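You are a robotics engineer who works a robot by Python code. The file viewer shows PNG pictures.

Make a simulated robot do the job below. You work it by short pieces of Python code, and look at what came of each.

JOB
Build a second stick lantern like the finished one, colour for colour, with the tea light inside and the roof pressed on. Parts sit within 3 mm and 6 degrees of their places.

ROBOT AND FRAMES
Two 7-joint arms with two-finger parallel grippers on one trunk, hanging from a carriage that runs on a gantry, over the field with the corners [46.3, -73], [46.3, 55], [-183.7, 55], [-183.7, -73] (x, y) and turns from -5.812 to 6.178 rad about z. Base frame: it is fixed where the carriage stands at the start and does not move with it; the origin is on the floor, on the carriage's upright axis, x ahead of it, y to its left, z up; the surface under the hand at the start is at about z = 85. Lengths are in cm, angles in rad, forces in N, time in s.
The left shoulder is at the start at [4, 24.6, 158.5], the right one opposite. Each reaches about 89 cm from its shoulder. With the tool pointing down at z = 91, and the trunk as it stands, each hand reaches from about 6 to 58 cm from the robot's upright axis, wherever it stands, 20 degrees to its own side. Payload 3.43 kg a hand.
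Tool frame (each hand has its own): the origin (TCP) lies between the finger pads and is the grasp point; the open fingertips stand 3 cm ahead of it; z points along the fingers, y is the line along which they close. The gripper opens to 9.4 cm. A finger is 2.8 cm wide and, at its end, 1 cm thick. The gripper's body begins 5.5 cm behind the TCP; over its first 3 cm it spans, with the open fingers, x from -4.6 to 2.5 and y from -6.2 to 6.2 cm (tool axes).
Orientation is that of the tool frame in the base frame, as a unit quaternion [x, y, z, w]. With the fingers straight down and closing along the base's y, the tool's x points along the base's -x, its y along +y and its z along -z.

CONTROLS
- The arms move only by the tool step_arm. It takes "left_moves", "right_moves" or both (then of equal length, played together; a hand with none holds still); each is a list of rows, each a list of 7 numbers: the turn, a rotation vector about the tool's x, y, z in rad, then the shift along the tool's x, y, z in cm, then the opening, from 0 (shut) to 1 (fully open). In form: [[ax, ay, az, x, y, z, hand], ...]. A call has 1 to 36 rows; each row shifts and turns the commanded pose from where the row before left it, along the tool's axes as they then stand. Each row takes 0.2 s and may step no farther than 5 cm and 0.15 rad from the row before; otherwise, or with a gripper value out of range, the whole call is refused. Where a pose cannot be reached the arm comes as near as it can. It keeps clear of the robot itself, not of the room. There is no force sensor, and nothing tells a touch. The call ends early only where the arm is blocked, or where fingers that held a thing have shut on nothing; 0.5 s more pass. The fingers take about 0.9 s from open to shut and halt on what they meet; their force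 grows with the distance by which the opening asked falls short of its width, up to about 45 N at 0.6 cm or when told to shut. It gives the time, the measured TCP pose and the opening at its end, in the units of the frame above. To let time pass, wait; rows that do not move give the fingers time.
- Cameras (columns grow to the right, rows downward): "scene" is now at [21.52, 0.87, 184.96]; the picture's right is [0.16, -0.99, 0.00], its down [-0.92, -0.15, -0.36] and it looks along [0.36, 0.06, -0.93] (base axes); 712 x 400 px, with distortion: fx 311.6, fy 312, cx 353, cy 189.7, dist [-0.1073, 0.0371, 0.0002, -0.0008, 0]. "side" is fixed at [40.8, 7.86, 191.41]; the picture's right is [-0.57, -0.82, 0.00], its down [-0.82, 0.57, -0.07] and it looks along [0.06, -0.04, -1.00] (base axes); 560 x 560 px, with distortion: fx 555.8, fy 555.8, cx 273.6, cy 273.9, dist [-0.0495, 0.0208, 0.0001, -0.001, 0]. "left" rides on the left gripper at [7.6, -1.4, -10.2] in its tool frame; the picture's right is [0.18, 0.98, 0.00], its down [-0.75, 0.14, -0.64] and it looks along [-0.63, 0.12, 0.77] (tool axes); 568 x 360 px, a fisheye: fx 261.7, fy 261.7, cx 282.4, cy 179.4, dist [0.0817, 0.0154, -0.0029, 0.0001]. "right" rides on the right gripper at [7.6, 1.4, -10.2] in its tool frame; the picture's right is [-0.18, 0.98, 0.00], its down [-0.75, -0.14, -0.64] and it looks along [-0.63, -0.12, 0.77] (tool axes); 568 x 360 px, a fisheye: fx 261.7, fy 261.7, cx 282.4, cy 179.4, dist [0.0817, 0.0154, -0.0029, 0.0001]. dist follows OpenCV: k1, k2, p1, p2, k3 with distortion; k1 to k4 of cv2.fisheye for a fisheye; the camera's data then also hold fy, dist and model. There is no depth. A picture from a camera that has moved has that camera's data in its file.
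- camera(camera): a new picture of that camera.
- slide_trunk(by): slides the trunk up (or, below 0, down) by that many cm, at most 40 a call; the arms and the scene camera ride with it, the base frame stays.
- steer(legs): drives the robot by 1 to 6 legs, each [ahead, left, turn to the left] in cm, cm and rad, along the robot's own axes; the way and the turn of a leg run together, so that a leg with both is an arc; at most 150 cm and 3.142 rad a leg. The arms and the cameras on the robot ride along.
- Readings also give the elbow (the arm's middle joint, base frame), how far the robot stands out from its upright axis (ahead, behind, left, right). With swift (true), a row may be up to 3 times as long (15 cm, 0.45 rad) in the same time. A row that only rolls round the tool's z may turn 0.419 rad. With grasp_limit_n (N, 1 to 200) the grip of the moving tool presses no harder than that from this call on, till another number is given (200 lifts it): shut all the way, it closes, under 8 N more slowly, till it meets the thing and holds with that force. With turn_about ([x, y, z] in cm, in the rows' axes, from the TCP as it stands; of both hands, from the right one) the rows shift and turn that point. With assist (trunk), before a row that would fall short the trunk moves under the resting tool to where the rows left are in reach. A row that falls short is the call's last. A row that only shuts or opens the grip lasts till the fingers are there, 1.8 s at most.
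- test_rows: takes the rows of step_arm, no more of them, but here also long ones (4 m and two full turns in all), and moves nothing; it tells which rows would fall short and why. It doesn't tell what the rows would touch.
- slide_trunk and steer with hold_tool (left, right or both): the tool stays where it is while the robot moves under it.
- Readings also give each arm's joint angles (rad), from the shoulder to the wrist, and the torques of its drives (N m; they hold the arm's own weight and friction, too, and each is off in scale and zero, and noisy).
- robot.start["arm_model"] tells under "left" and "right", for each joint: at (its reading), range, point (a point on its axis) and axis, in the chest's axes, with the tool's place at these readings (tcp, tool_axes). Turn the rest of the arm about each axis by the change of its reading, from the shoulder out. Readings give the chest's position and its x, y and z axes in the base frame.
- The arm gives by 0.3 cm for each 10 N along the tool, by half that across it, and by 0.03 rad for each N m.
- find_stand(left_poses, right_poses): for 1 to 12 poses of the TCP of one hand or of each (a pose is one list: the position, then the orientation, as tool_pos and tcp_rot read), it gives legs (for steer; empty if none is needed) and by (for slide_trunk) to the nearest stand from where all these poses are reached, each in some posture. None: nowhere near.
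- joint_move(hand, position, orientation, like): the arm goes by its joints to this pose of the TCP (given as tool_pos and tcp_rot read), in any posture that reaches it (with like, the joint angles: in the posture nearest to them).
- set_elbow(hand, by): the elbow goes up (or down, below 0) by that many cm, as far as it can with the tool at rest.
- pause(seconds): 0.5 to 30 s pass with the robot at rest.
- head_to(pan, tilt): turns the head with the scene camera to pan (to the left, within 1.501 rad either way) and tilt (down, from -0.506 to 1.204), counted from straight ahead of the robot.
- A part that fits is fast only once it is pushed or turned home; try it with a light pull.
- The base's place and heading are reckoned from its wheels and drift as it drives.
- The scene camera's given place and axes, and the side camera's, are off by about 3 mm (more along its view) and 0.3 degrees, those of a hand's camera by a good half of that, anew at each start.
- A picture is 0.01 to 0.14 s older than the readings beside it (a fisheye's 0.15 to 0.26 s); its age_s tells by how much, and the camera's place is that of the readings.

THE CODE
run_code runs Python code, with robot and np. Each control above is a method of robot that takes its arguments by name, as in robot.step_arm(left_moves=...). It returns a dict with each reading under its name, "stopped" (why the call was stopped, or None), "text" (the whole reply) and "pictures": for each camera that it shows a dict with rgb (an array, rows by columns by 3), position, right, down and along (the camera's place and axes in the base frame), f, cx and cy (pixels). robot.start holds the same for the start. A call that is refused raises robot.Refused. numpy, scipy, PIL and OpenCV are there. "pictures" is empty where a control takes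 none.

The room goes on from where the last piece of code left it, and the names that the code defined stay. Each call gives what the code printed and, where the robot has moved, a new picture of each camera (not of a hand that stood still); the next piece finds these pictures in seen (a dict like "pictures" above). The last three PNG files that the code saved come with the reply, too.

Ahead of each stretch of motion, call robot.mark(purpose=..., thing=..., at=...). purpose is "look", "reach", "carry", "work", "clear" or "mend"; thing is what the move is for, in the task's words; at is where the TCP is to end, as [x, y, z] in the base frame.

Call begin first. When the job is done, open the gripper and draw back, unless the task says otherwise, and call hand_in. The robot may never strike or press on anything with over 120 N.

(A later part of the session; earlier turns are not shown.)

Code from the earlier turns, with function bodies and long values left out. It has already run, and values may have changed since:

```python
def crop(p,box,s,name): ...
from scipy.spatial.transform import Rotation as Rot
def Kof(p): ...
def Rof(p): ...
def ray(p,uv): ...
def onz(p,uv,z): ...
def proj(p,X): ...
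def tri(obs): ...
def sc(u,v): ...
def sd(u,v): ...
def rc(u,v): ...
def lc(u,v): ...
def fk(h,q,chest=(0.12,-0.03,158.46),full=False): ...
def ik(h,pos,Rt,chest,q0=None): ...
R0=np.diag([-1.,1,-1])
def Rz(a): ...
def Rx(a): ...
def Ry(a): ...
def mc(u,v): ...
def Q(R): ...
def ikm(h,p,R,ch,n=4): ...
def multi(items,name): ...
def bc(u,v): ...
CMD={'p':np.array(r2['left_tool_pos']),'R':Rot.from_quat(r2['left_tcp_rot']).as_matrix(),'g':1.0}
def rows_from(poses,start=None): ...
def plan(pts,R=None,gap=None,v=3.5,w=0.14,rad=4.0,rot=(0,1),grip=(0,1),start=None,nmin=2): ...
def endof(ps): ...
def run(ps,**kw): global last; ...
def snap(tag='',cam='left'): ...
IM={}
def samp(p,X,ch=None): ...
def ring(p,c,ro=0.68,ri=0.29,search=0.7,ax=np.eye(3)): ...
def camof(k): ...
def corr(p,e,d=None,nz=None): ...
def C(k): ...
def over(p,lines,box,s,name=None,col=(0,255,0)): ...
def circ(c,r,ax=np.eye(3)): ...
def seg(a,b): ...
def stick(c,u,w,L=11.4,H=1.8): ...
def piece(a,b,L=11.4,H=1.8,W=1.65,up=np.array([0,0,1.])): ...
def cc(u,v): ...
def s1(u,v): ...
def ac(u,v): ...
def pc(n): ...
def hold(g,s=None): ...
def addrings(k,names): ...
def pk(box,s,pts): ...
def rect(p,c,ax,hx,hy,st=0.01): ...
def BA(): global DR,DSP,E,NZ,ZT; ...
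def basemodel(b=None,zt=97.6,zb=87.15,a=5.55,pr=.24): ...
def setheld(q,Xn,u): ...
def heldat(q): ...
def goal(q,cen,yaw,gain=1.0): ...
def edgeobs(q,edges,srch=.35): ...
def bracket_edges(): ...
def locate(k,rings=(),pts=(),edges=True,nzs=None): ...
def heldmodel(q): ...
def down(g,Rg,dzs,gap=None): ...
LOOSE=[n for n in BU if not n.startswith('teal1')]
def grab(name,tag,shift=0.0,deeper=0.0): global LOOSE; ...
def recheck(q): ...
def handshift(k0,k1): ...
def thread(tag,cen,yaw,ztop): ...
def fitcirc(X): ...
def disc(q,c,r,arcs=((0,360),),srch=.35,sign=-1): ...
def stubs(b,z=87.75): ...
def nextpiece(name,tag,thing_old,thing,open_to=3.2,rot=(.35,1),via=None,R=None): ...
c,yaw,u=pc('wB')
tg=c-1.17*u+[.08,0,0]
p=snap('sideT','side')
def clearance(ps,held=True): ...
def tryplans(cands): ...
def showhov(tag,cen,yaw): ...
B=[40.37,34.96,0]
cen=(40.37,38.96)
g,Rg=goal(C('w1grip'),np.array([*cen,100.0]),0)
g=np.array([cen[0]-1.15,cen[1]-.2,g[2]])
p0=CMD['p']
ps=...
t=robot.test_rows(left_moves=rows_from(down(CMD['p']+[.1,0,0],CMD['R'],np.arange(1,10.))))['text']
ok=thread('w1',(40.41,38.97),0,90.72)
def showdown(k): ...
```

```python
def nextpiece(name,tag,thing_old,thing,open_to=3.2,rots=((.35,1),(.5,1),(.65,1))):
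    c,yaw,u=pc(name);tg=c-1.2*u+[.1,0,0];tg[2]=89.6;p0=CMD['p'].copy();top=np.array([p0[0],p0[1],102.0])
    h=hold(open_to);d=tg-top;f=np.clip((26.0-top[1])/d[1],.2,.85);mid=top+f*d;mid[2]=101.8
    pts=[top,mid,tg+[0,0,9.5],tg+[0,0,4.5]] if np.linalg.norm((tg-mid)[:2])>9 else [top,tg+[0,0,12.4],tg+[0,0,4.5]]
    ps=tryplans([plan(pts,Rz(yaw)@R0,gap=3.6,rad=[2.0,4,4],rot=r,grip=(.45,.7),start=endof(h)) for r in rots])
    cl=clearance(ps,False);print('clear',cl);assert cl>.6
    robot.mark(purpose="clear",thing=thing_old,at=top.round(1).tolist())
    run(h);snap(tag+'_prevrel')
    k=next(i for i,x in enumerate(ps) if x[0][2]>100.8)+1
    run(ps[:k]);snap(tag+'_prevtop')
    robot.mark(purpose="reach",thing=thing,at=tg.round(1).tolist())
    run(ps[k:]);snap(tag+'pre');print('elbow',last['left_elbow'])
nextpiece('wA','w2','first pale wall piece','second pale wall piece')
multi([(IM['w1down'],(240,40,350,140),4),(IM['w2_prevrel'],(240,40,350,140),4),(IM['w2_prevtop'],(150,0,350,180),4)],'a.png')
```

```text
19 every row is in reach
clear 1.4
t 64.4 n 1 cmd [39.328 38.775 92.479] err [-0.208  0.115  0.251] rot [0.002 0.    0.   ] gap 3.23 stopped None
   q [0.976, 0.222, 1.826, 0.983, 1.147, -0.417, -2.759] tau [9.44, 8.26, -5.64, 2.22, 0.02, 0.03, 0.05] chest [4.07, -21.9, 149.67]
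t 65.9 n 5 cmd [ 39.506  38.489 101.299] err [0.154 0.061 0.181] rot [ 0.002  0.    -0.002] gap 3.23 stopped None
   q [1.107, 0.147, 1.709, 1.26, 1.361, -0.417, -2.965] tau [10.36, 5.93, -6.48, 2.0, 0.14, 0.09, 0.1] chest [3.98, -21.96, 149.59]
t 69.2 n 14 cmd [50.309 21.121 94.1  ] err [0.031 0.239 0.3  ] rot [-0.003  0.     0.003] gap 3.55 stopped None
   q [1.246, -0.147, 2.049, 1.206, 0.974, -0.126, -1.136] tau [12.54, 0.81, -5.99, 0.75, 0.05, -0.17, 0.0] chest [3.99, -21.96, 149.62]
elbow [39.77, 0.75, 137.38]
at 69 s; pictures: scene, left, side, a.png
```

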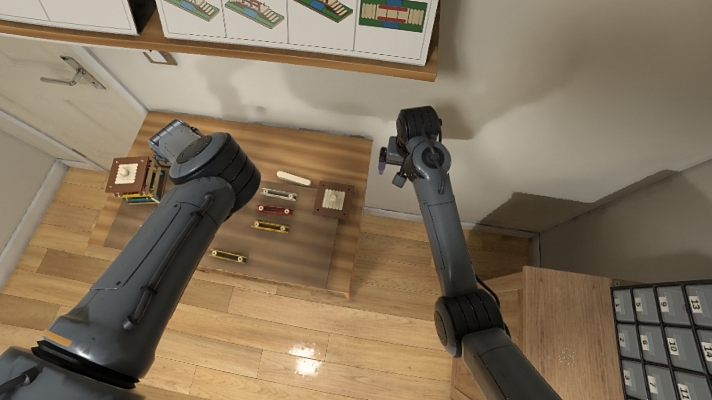

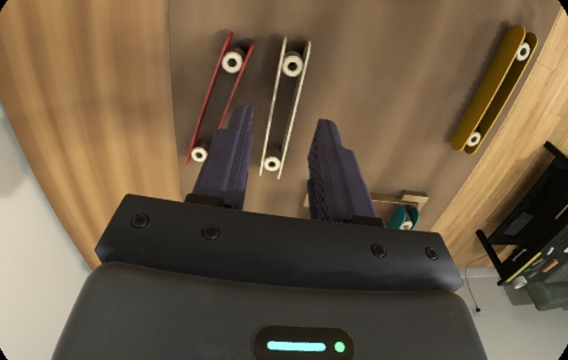

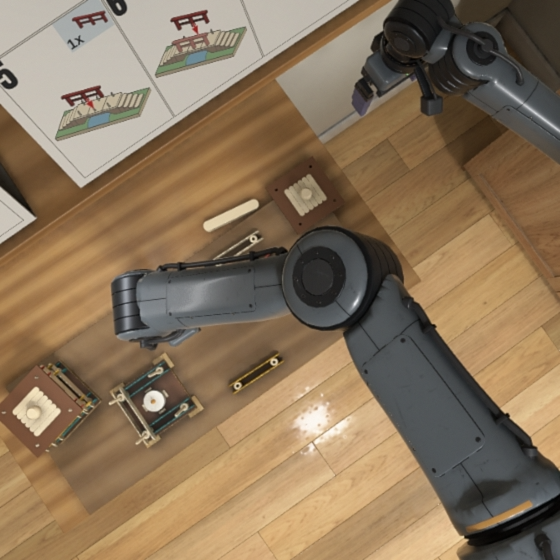

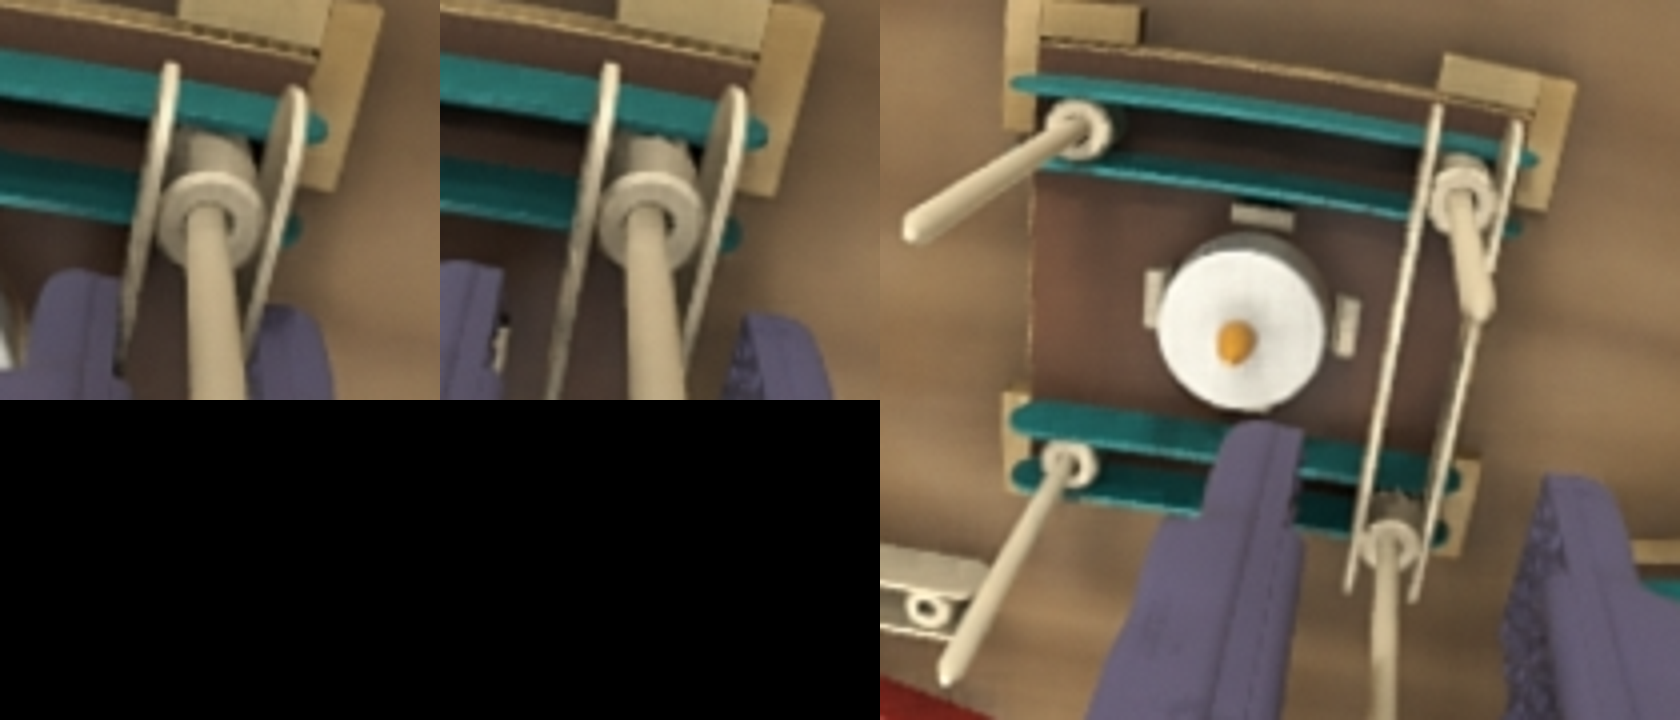

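```python
grab('wA','w2',deeper=.17)
robot.mark(purpose="carry",thing="second pale wall piece",at=[39.3,30.8,92.6])
B=[40.41,34.97,0];cen=(40.41,30.97)
g,Rg=goal(C('w2grip'),np.array([*cen,100.0]),0);print(g)
g=np.array([cen[0]-1.12,cen[1]-.2,g[2]]);p0=CMD['p']
ps=tryplans([plan([p0+[0,0,5],(47,21,102.2),(g[0]+.5,g[1]-3,102.2),g],Rg,rad=[2.5,4,2],rot=(.09,e)) for e in(.85,.7,.5)])
print('clear',clearance(ps));assert clearance(ps)>.35
run(ps);showhov('w2',cen,0)
```

```text
locate w2pre 0 edges ['red1+', 'red1-', 'wA+', 'wA-', 'yel1+', 'yel1-'] nz [-0.043  0.014 -0.064] [ 0.364 -0.676  2.26 ] rms 0.25
seen vs map [ 0.003 -0.007  0.   ] [ 0.008 -0.     0.   ]
held centre [50.367 22.509 92.467] off [0.113 0.189 4.72 ] yaw off 0.17 pitch -0.21
grip at [50.192 20.933 89.38 ]
t 72.0 n 4 cmd [50.192 20.933 89.43 ] err [0.048 0.147 0.25 ] rot [-0.001  0.001 -0.002] gap 1.65 stopped None
   q [1.166, -0.086, 2.114, 1.051, 0.885, -0.091, -1.089] tau [12.44, 2.57, -5.0, -0.1, -0.05, 0.05, 0.06] chest [4.02, -21.79, 149.38]
locate w2grip 0 edges ['red1-', 'yel1+'] nz [-0.125  0.052  0.007] [0.592 1.553 2.429] rms 0.2
near ring [-0.07  -0.001  0.   ] [292.081  96.632] [0.638 0.287 0.071] 0.7329075336456299
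{'n': array([ 0.472, -4.032, 12.424]), 'u': array([-0.185,  0.752,  0.633]), 'uv': array([292.081,  96.632])}
held centre [50.197 22.318 87.743] off [  9.787  -8.652 -12.257] yaw off 87.68 pitch -0.1
[ 39.025  30.919 101.687]
16 every row is in reach
clear 0.49
t 75.6 n 16 cmd [ 39.29   30.77  101.687] err [-0.13   0.28   0.163] rot [-0.002 -0.    -0.   ] gap 1.6 stopped None
   q [1.121, -0.08, 1.71, 1.529, 1.374, -0.44, -3.009] tau [10.51, 3.16, -6.82, 2.87, -0.08, -0.06, 0.11] chest [3.97, -21.87, 149.56]
locate w2hov 20 edges ['red1-', 'wC+', 'red2+', 'yel2+', 'yel2-'] nz [ 0.159 -0.134 -0.104] [-1.143 -1.316  1.567] rms 0.43
held centre [ 40.362  30.967 100.162] off [-0.048 -0.003  0.162] yaw off -0.11 pitch -0.26
ring moved in hand [-0.031 -0.017  0.   ] [-0.212 -0.638] [ 0.644  0.291 -0.051]
far ring [0.039 0.654 0.   ] [0.497 0.063 0.128] 0.4820747375488281
at 76 s; pictures: scene, left, side, a.png
```

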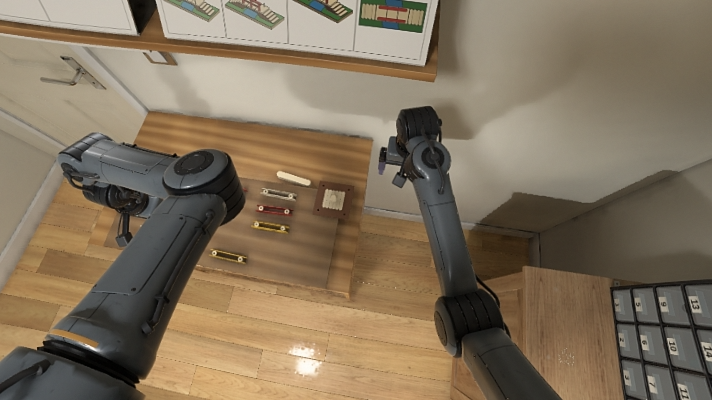

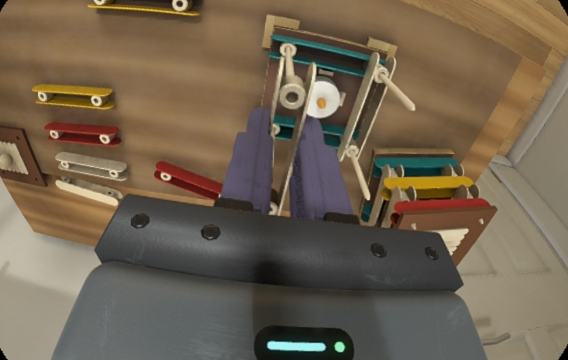

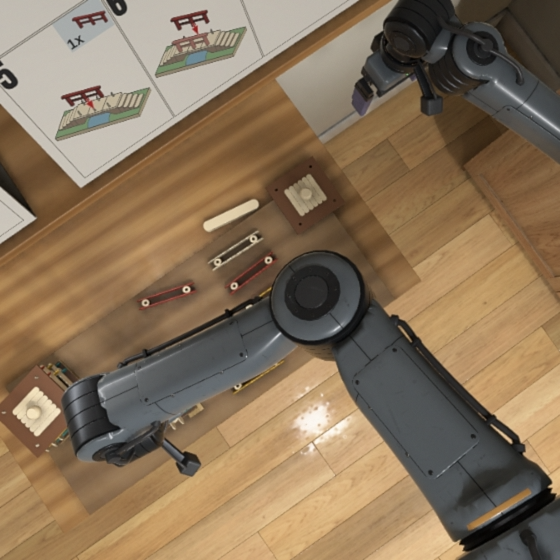

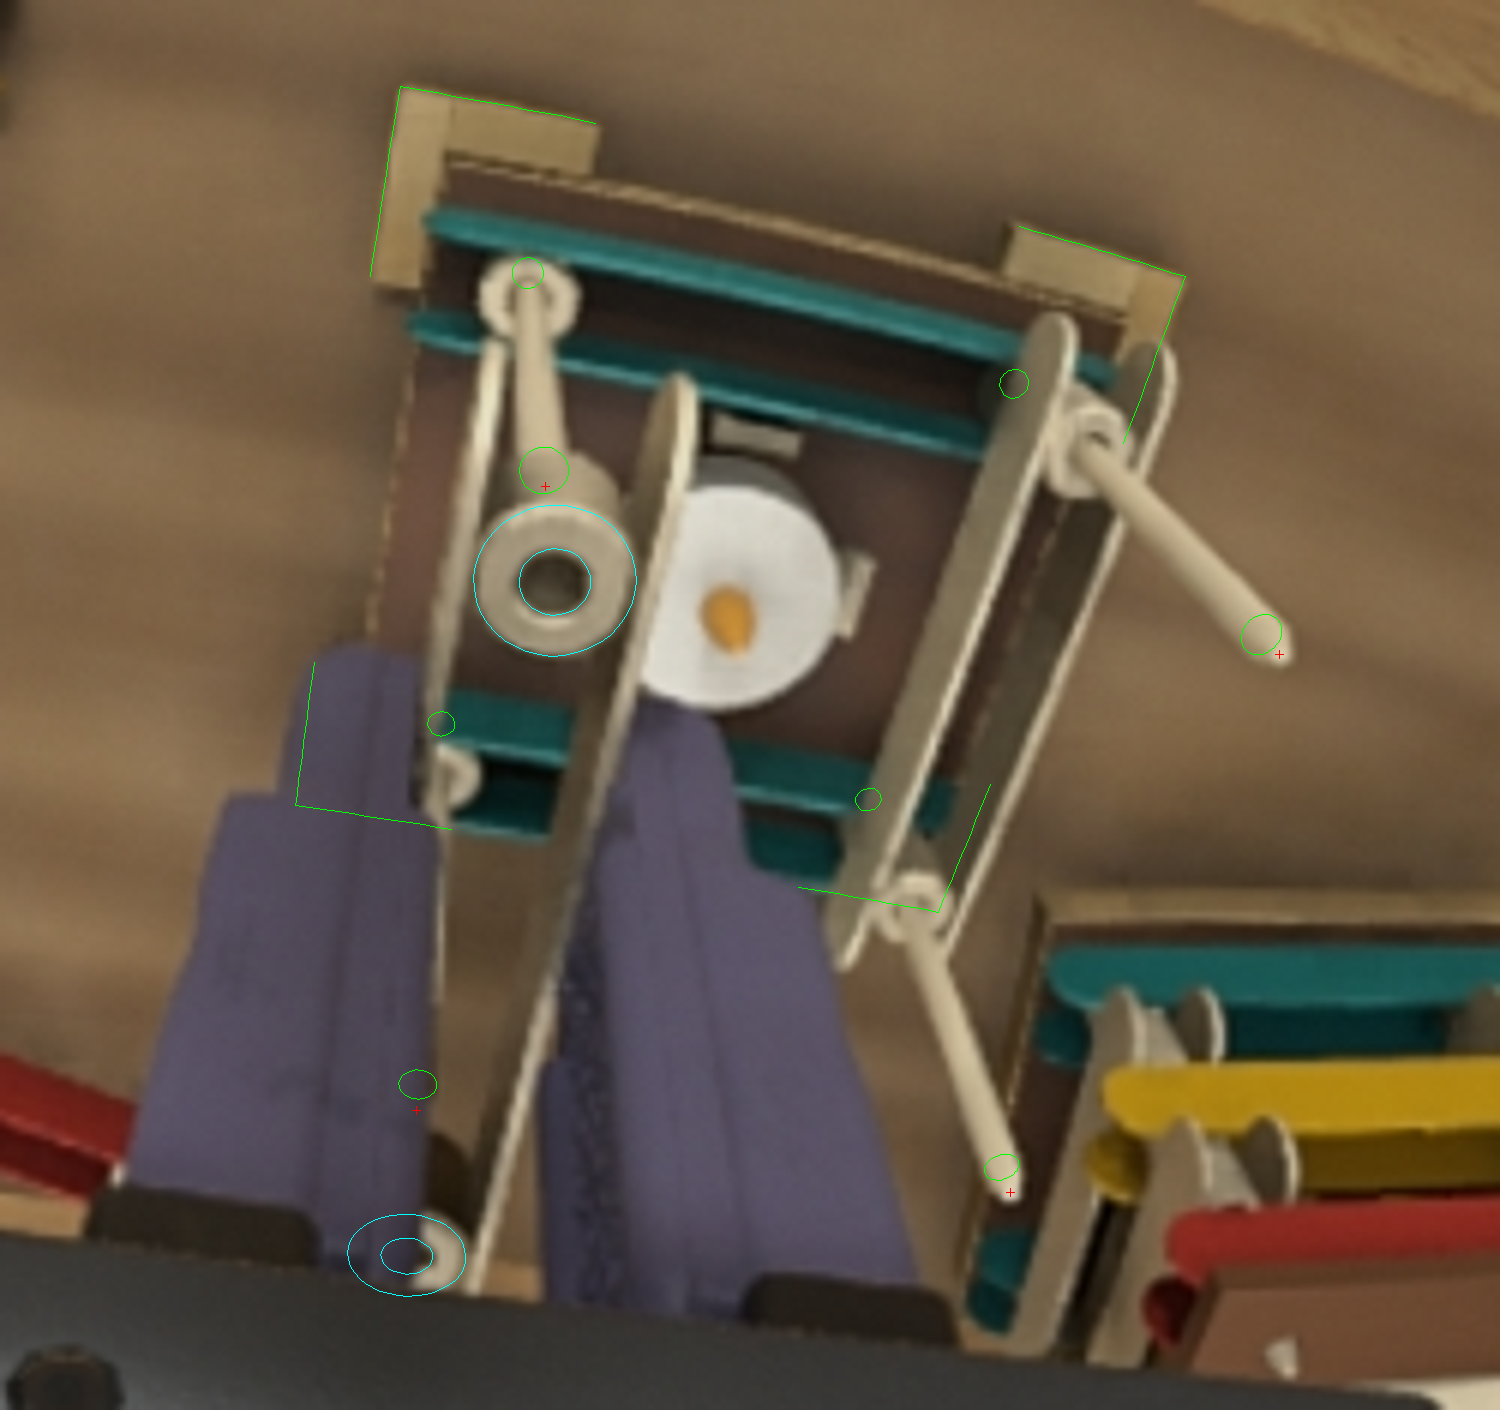

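```python
def dry():
    t=robot.test_rows(left_moves=rows_from(down(CMD['p'],CMD['R'],np.arange(.5,9.))))['text'];print(t);assert 'every row' in t
dry();ok=thread('w2',(40.40,30.98),0,90.85);showdown('w2down' if ok else 'w2in')
```

```text
every row is in reach
held centre [ 40.362  30.967 100.162] off [-0.038 -0.013  0.162] yaw off -0.11 pitch -0.26
t 77.0 n 6 cmd [39.328 30.781 99.325] err [0.022 0.309 0.245] rot [-0.002  0.002 -0.002] gap 1.6 stopped None
   q [1.087, -0.073, 1.735, 1.466, 1.318, -0.456, -2.948] tau [10.36, 4.35, -6.93, 2.03, -0.37, -0.3, 0.05] chest [3.96, -21.88, 149.55]
locate w2in 20 edges [] nz [ 0.03  -0.07   0.059] [-0.702 -0.759 -0.449] rms 0.54
held centre [40.454 30.966 97.745] off [ 0.054 -0.014 -0.055] yaw off -0.11 pitch -0.25
shift in hand [(0, 0, 0.98), (0, 0, 0.99)]
t 78.6 n 7 cmd [39.328 30.781 92.375] err [-0.088  0.329  0.225] rot [-0.002  0.002 -0.002] gap 1.67 stopped None
   q [0.988, -0.031, 1.801, 1.269, 1.154, -0.48, -2.775] tau [9.68, 5.21, -5.77, 1.35, -1.57, -0.7, 0.11] chest [3.95, -21.88, 149.57]
locate w2down 22 edges [] nz [ 0.051 -0.101  0.179] [ 0.56  -1.338 -0.037] rms 0.59
held centre [40.456 31.018 91.009] off [0.056 0.038 0.159] yaw off -0.02 pitch -0.24
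at 79 s; pictures: scene, left, side, a.png
```

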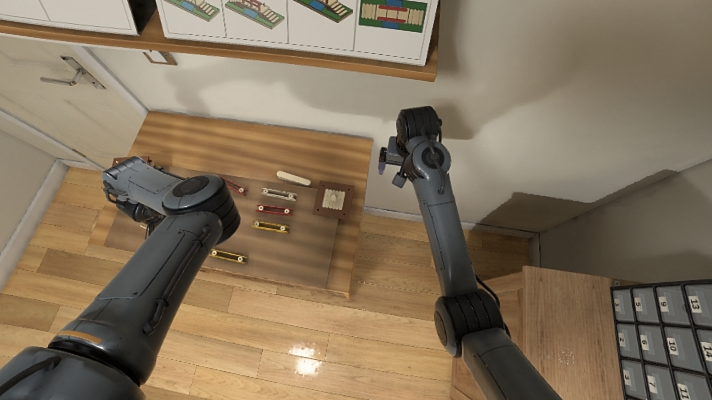

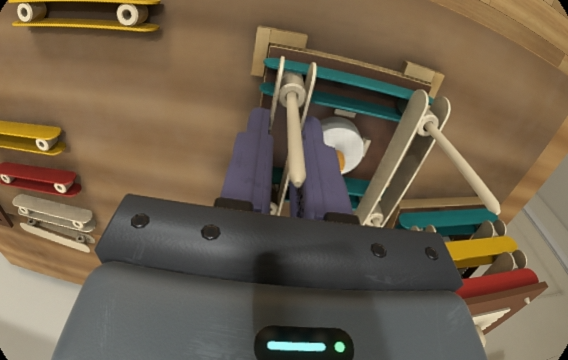

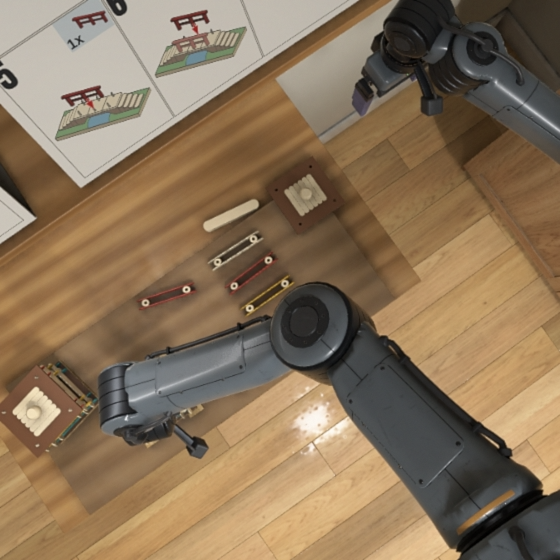

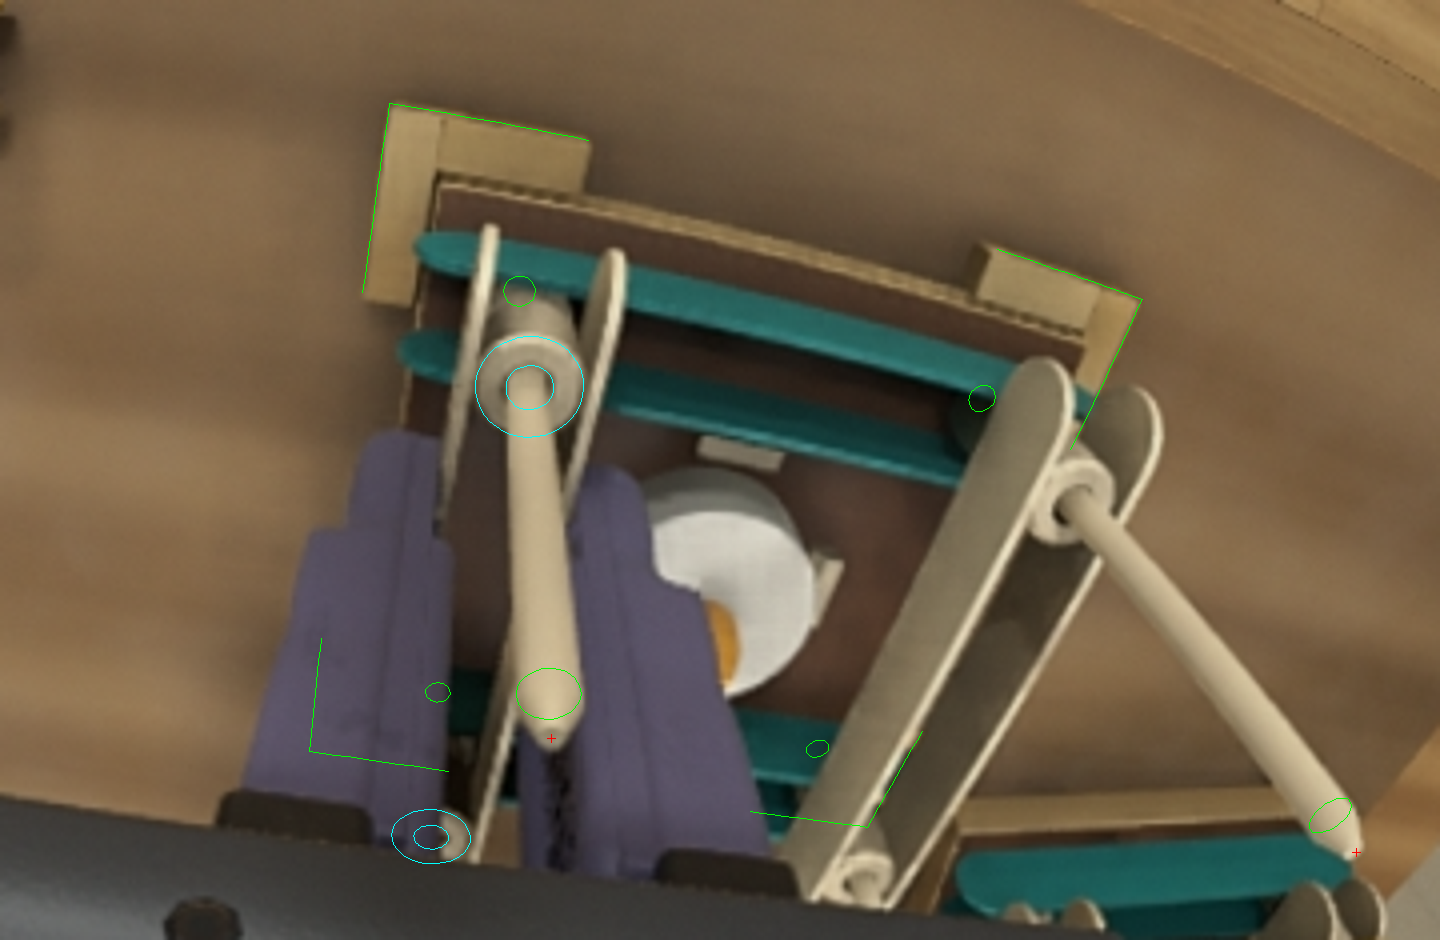

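```python
nextpiece('yel1','y1','second pale wall piece','first yellow wall piece',rots=((.22,1),(.3,1),(.1,1)))
multi([(IM['w2down'],(240,40,350,140),4),(IM['y1_prevrel'],(240,40,350,140),4),(IM['y1_prevtop'],(230,0,450,220),4)],'a.png')
```

```text
16 every row is in reach
clear 1.06
t 79.8 n 1 cmd [39.328 30.781 92.375] err [-0.128  0.299  0.045] rot [-0.002  0.002 -0.002] gap 3.24 stopped None
   q [0.984, -0.031, 1.805, 1.264, 1.148, -0.48, -2.772] tau [10.58, 4.28, -5.9, 3.01, 0.06, 0.05, 0.06] chest [3.97, -21.87, 149.55]
t 81.4 n 5 cmd [ 39.262  30.601 101.033] err [-0.132  0.189  0.067] rot [ 0.002 -0.002 -0.001] gap 3.24 stopped None
   q [1.152, -0.084, 1.775, 1.539, 1.314, -0.412, -2.861] tau [10.46, 3.91, -7.16, 2.21, 0.03, 0.14, 0.05] chest [4.08, -21.93, 149.46]
t 84.0 n 11 cmd [33.797 15.719 94.1  ] err [-0.097 -0.039  0.09 ] rot [-0.001  0.001 -0.001] gap 3.56 stopped None
   q [1.286, -0.351, 2.262, 1.827, 0.852, -0.442, -1.443] tau [9.74, 0.29, -5.09, 2.6, 0.01, 0.0, 0.06] chest [4.01, -21.85, 149.45]
elbow [38.84, -6.65, 138.72]
at 84 s; pictures: scene, left, side, a.png
```

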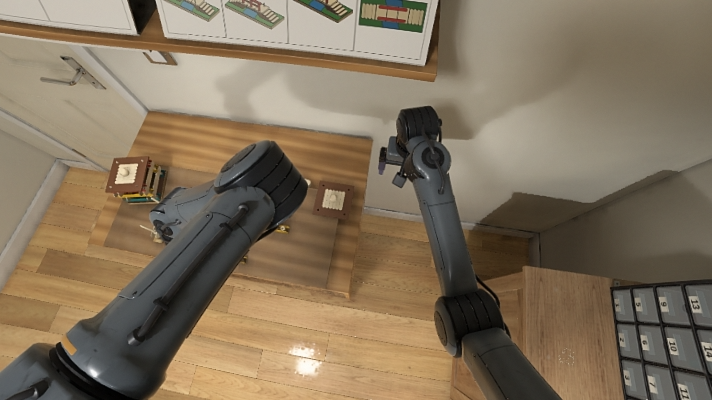

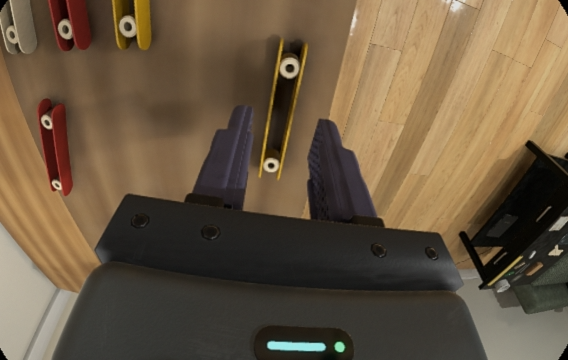

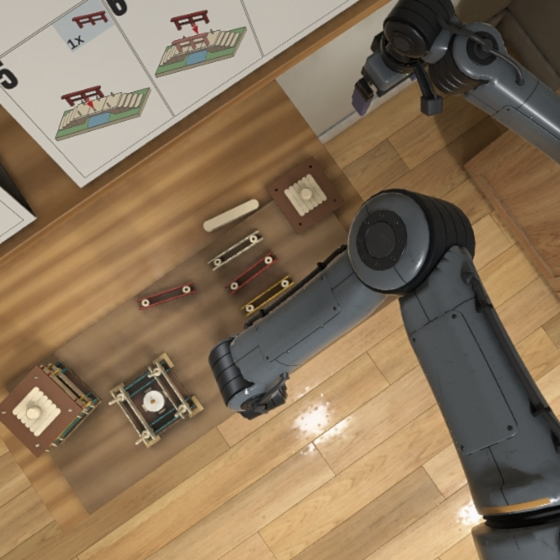

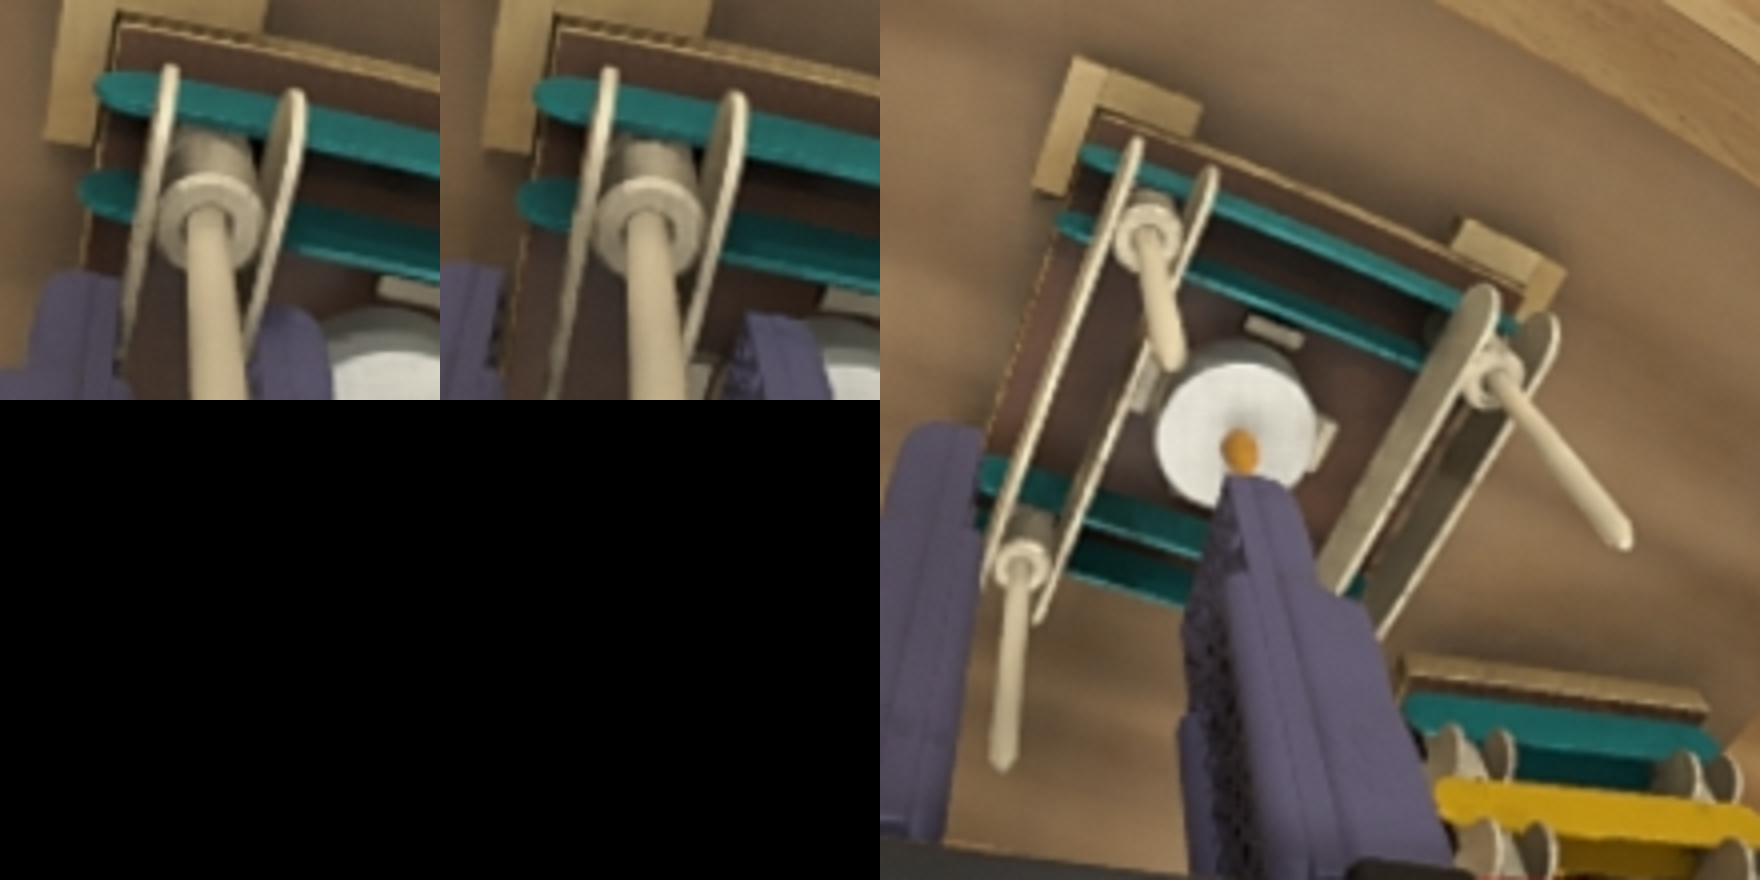

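```python
def carry(tag,thing,cen,yaw,zend,via,ends=(.8,.6,.45),dg=(0,0,0)):
    g,Rg=goal(C(tag+'grip'),np.array([*cen,100.1]),yaw);p0=CMD['p'];g=g+dg;print(g)
    robot.mark(purpose="carry",thing=thing,at=[round(g[0],1),round(g[1],1),zend])
    zc=g[2]+.5
    ps=tryplans([plan([p0+[0,0,5.5],(*via,zc),(g[0],g[1]-3,zc),g],Rg,rad=[3,4,2],rot=(.1,e)) for e in ends])
    cl=clearance(ps);print('clear',cl);assert cl>.35
    run(ps);showhov(tag,cen,yaw)
grab('yel1','y1',deeper=.1)
B=[40.41,34.98,0]
carry('y1','first yellow wall piece',(36.39,34.96),90,94.6,(35,21))
```

```text
locate y1pre 0 edges ['red1-', 'yel1+', 'yel1-', 'wC+', 'red2+', 'yel2+'] nz [-0.164  0.042  0.122] [  1.874   1.11  -11.345] rms 0.68
seen vs map [ 0.013 -0.025  0.   ] [ 0.011 -0.047  0.   ]
held centre [33.772 16.878 92.544] off [ 0.031 -0.04   4.796] yaw off -0.64 pitch -0.09
grip at [33.779 15.76  89.304]
t 86.9 n 4 cmd [33.779 15.76  89.5  ] err [0.011 0.18  0.09 ] rot [-0.001  0.001 -0.003] gap 1.64 stopped None
   q [1.204, -0.304, 2.304, 1.684, 0.757, -0.431, -1.36] tau [9.4, 0.35, -4.89, 2.21, 0.01, 0.0, -0.01] chest [4.01, -21.85, 149.45]
locate y1grip 0 edges ['red1+', 'red2+', 'yel2+'] nz [-0.118  0.029 -0.066] [0.73  1.864 1.356] rms 0.28
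near ring [-0.04  -0.028  0.   ] [292.925  92.822] [0.648 0.294 0.081] 0.9023771286010742
{'n': array([ 0.515, -4.236, 12.447]), 'u': array([-0.185,  0.752,  0.633]), 'uv': array([292.925,  92.822])}
held centre [33.663 16.89  87.737] off [ -2.727 -18.07  -12.363] yaw off -1.53 pitch -0.16
[ 36.536  33.834 101.863]
10 every row is in reach
clear 0.66
t 89.4 n 10 cmd [ 36.536  33.834 101.863] err [ 0.024  0.066 -0.003] rot [-0.001 -0.001 -0.005] gap 1.65 stopped None
   q [1.363, 0.093, 2.044, 1.581, 1.121, -0.215, -1.679] tau [10.62, 2.22, -6.97, 1.01, -0.02, -0.05, 0.1] chest [4.0, -21.85, 149.5]
locate y1hov 28 edges [] nz [-0.132  0.042  0.003] [ 1.072  3.073 -0.621] rms 0.4
held centre [36.39  34.94  99.994] off [-0.    -0.02  -0.006] yaw off -0.1 pitch -0.06
ring moved in hand [0.003 0.012 0.   ] [-0.12   0.215] [0.647 0.291 0.07 ]
far ring [3.377 0.432 0.   ] [ 3.507 -0.259 -0.079] 0.4566895663738251
at 89 s; pictures: scene, left, side, a.png
```

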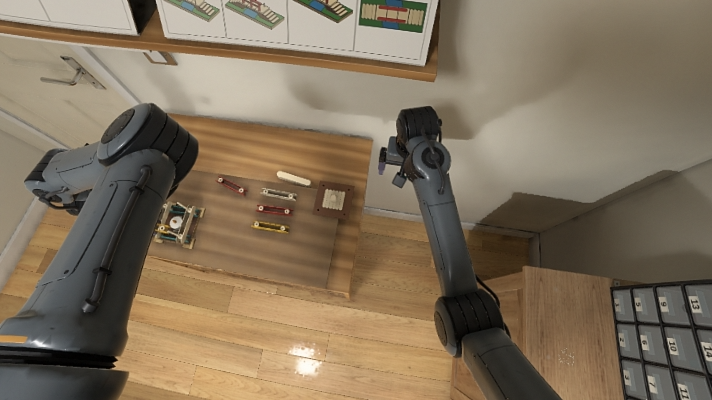

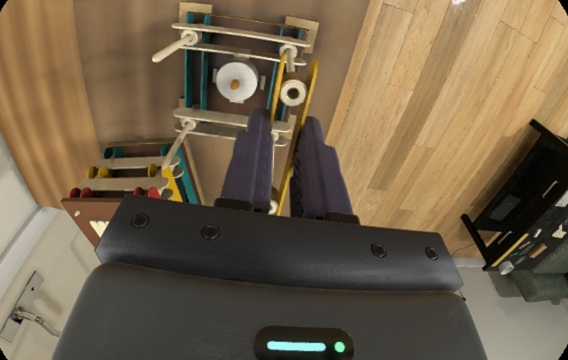

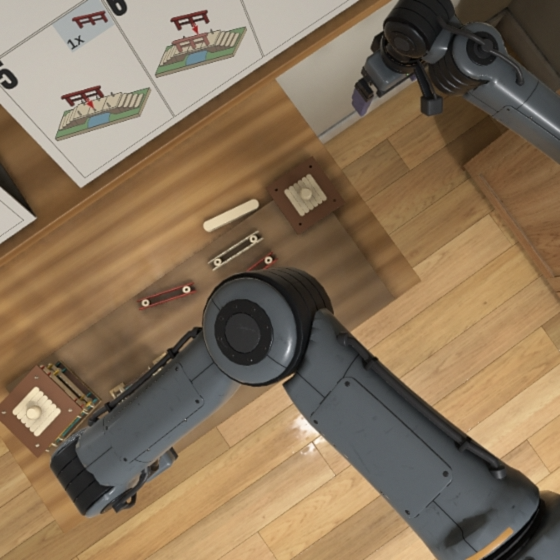

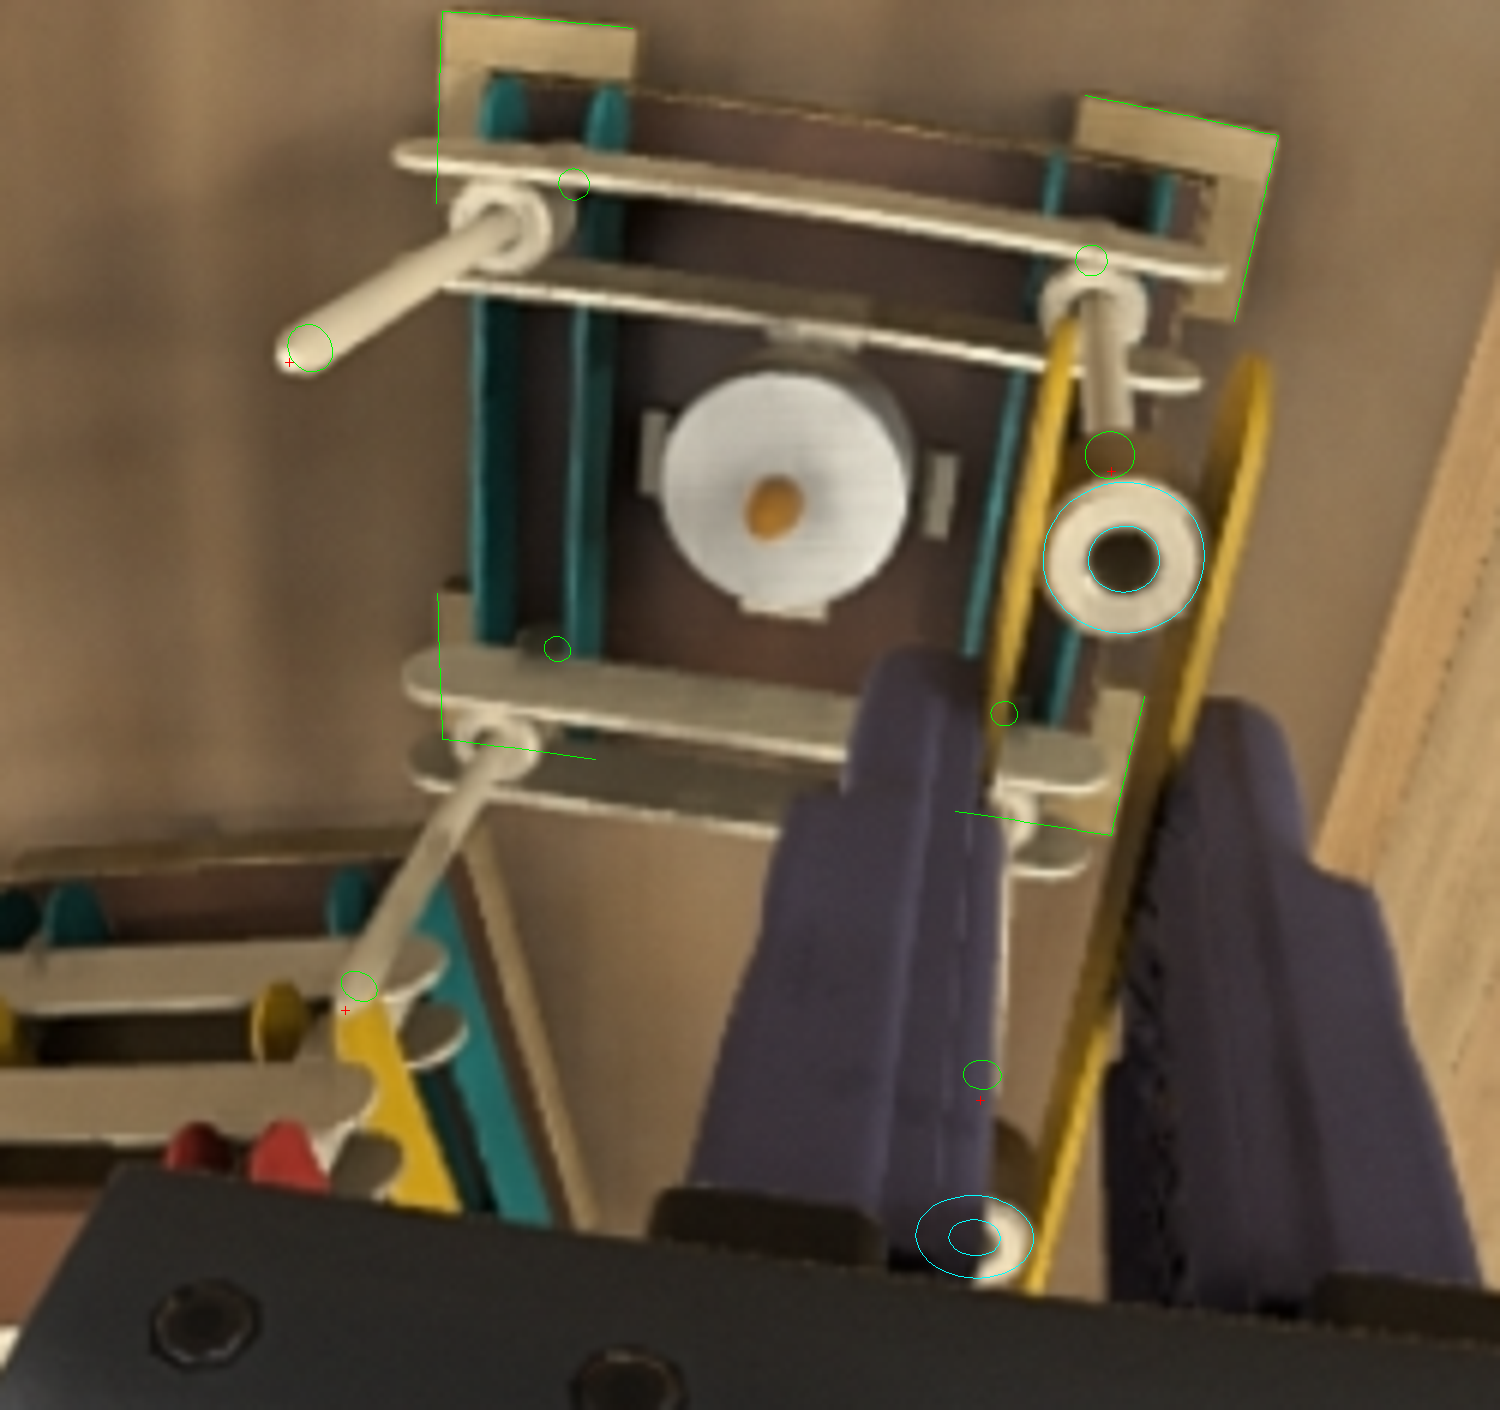

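```python
dry();ok=thread('y1',(36.39,34.95),90,92.84);showdown('y1down' if ok else 'y1in')
```

```text
every row is in reach
held centre [36.39  34.94  99.994] off [-0.    -0.01  -0.006] yaw off -0.1 pitch -0.06
t 91.0 n 6 cmd [36.538 33.844 99.669] err [0.002 0.036 0.091] rot [ 0.001 -0.001 -0.006] gap 1.65 stopped None
   q [1.321, 0.101, 2.072, 1.532, 1.086, -0.23, -1.642] tau [10.99, 2.71, -6.73, 0.95, 0.12, -0.17, -0.01] chest [4.01, -21.85, 149.5]
locate y1in 26 edges [] nz [-0.089  0.085 -0.039] [ 1.796  2.311 -0.429] rms 0.47
held centre [36.397 34.898 97.832] off [ 0.007 -0.052  0.032] yaw off -0.03 pitch 0.02
shift in hand [(0, 0, 0.95), (0, 0, 1.0)]
t 92.3 n 5 cmd [36.538 33.844 94.709] err [-0.068  0.086  0.151] rot [ 0.     0.    -0.004] gap 1.65 stopped None
   q [1.227, 0.134, 2.133, 1.389, 1.009, -0.248, -1.552] tau [10.54, 3.44, -6.31, 0.21, -0.28, -0.53, 0.05] chest [3.99, -21.85, 149.5]
locate y1down 24 edges [] nz [-0.128  0.06   0.099] [1.294 1.624 1.553] rms 0.28
held centre [36.445 34.983 93.083] off [0.055 0.033 0.243] yaw off -0.03 pitch 0.02
at 92 s; pictures: scene, left, side, a.png
```

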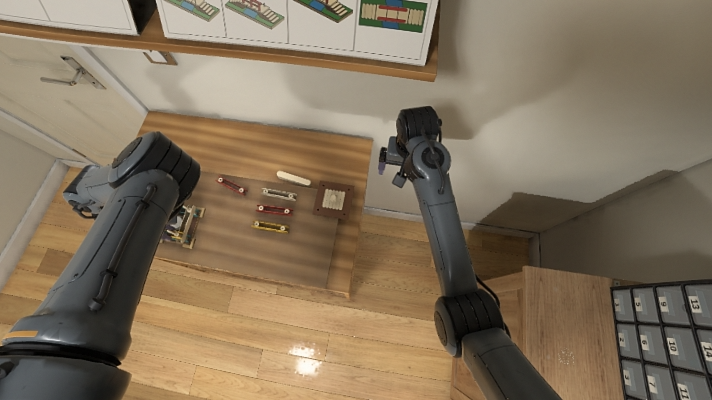

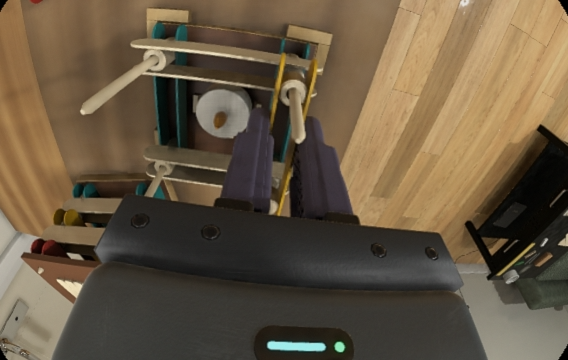

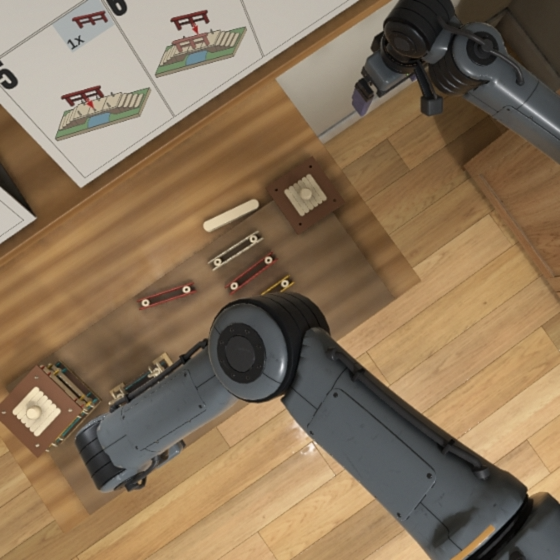

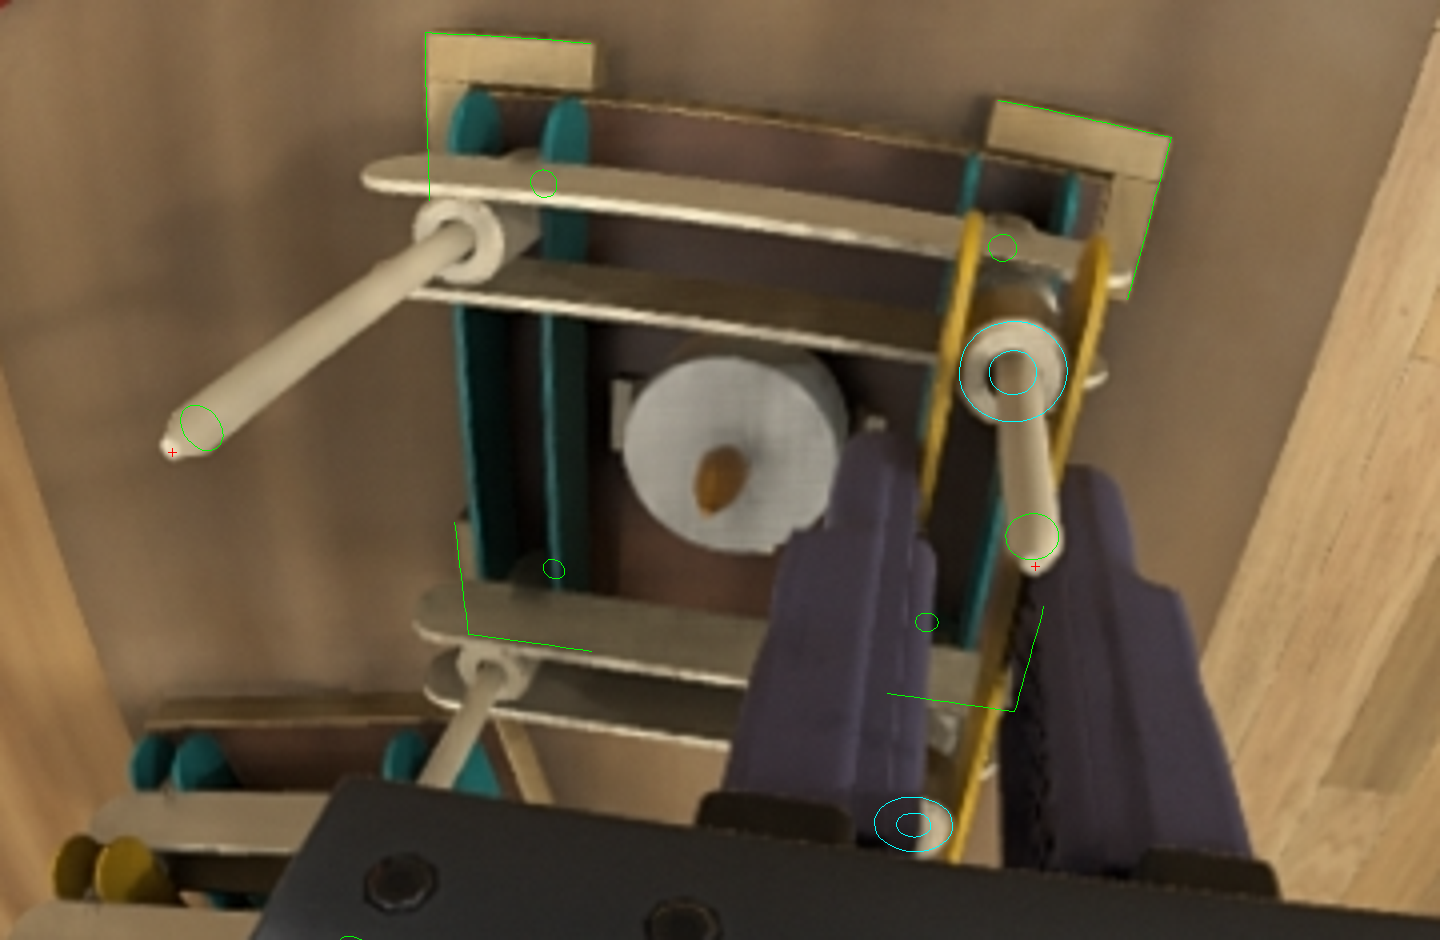

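```python
def lantern(b,pitch,zb=87.15,n=5,H=1.8):
    Z=Rz(b[2]);c=np.array([b[0],b[1],0]);L=[]
    for i in range(n):
        z=zb+pitch*(i+1)
        for s in(4,-4):
            a,d=([s,-4,z],[s,4,z]) if i%2==0 else ([-4,s,z],[4,s,z])
            L+=[(x,[(0,255,0),(255,0,255),(0,128,255)][i%3]) for x in piece(c+Z@a,c+Z@d,H=H)[:2]]
    return L
for k in('L0','LA'):
    uv=[mc(537,117),mc(976,173),mc(863,603),mc(470,581)] if k=='L0' else [ac(684,194),ac(1130,274),ac(950,722),ac(555,711)]
    for z in(97,97.4):
        X=onz(C(k),uv,z);print(k,z,X.mean(0),np.mean([np.linalg.norm(X[i]-X[(i+1)%4]) for i in range(4)]),np.degrees(np.arctan2(*(X[2]+X[3]-X[0]-X[1])[1::-1])))
MB=[50.33,49.92,12.1]
over(C('w1hov'),lantern(MB,1.85),(320,120,450,240),9,'a.png')
over(C('y1down'),lantern(B,1.85,n=2)+[circ([44.44,30.99,z],.66) for z in(90.85,)]+[circ([44.44,38.99,90.85],.66)],(110,10,330,210),7,'b.png')
over(C('w2down'),lantern(B,1.85,n=2)+[circ([36.44,38.99,90.85],.66)],(330,60,480,240),7,'c.png')
```

```text
L0 97 [50.352 50.085 97.   ] 8.085425818935748 12.196332090116327
L0 97.4 [50.301 49.853 97.4  ] 7.960871769429014 12.196332090116325
LA 97 [50.4   50.198 97.   ] 8.153985423833545 11.99926620222449
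LA 97.4 [50.32  49.842 97.4  ] 7.9627628160041946 11.999266202224463
at 92 s; pictures: a.png, b.png, c.png
```

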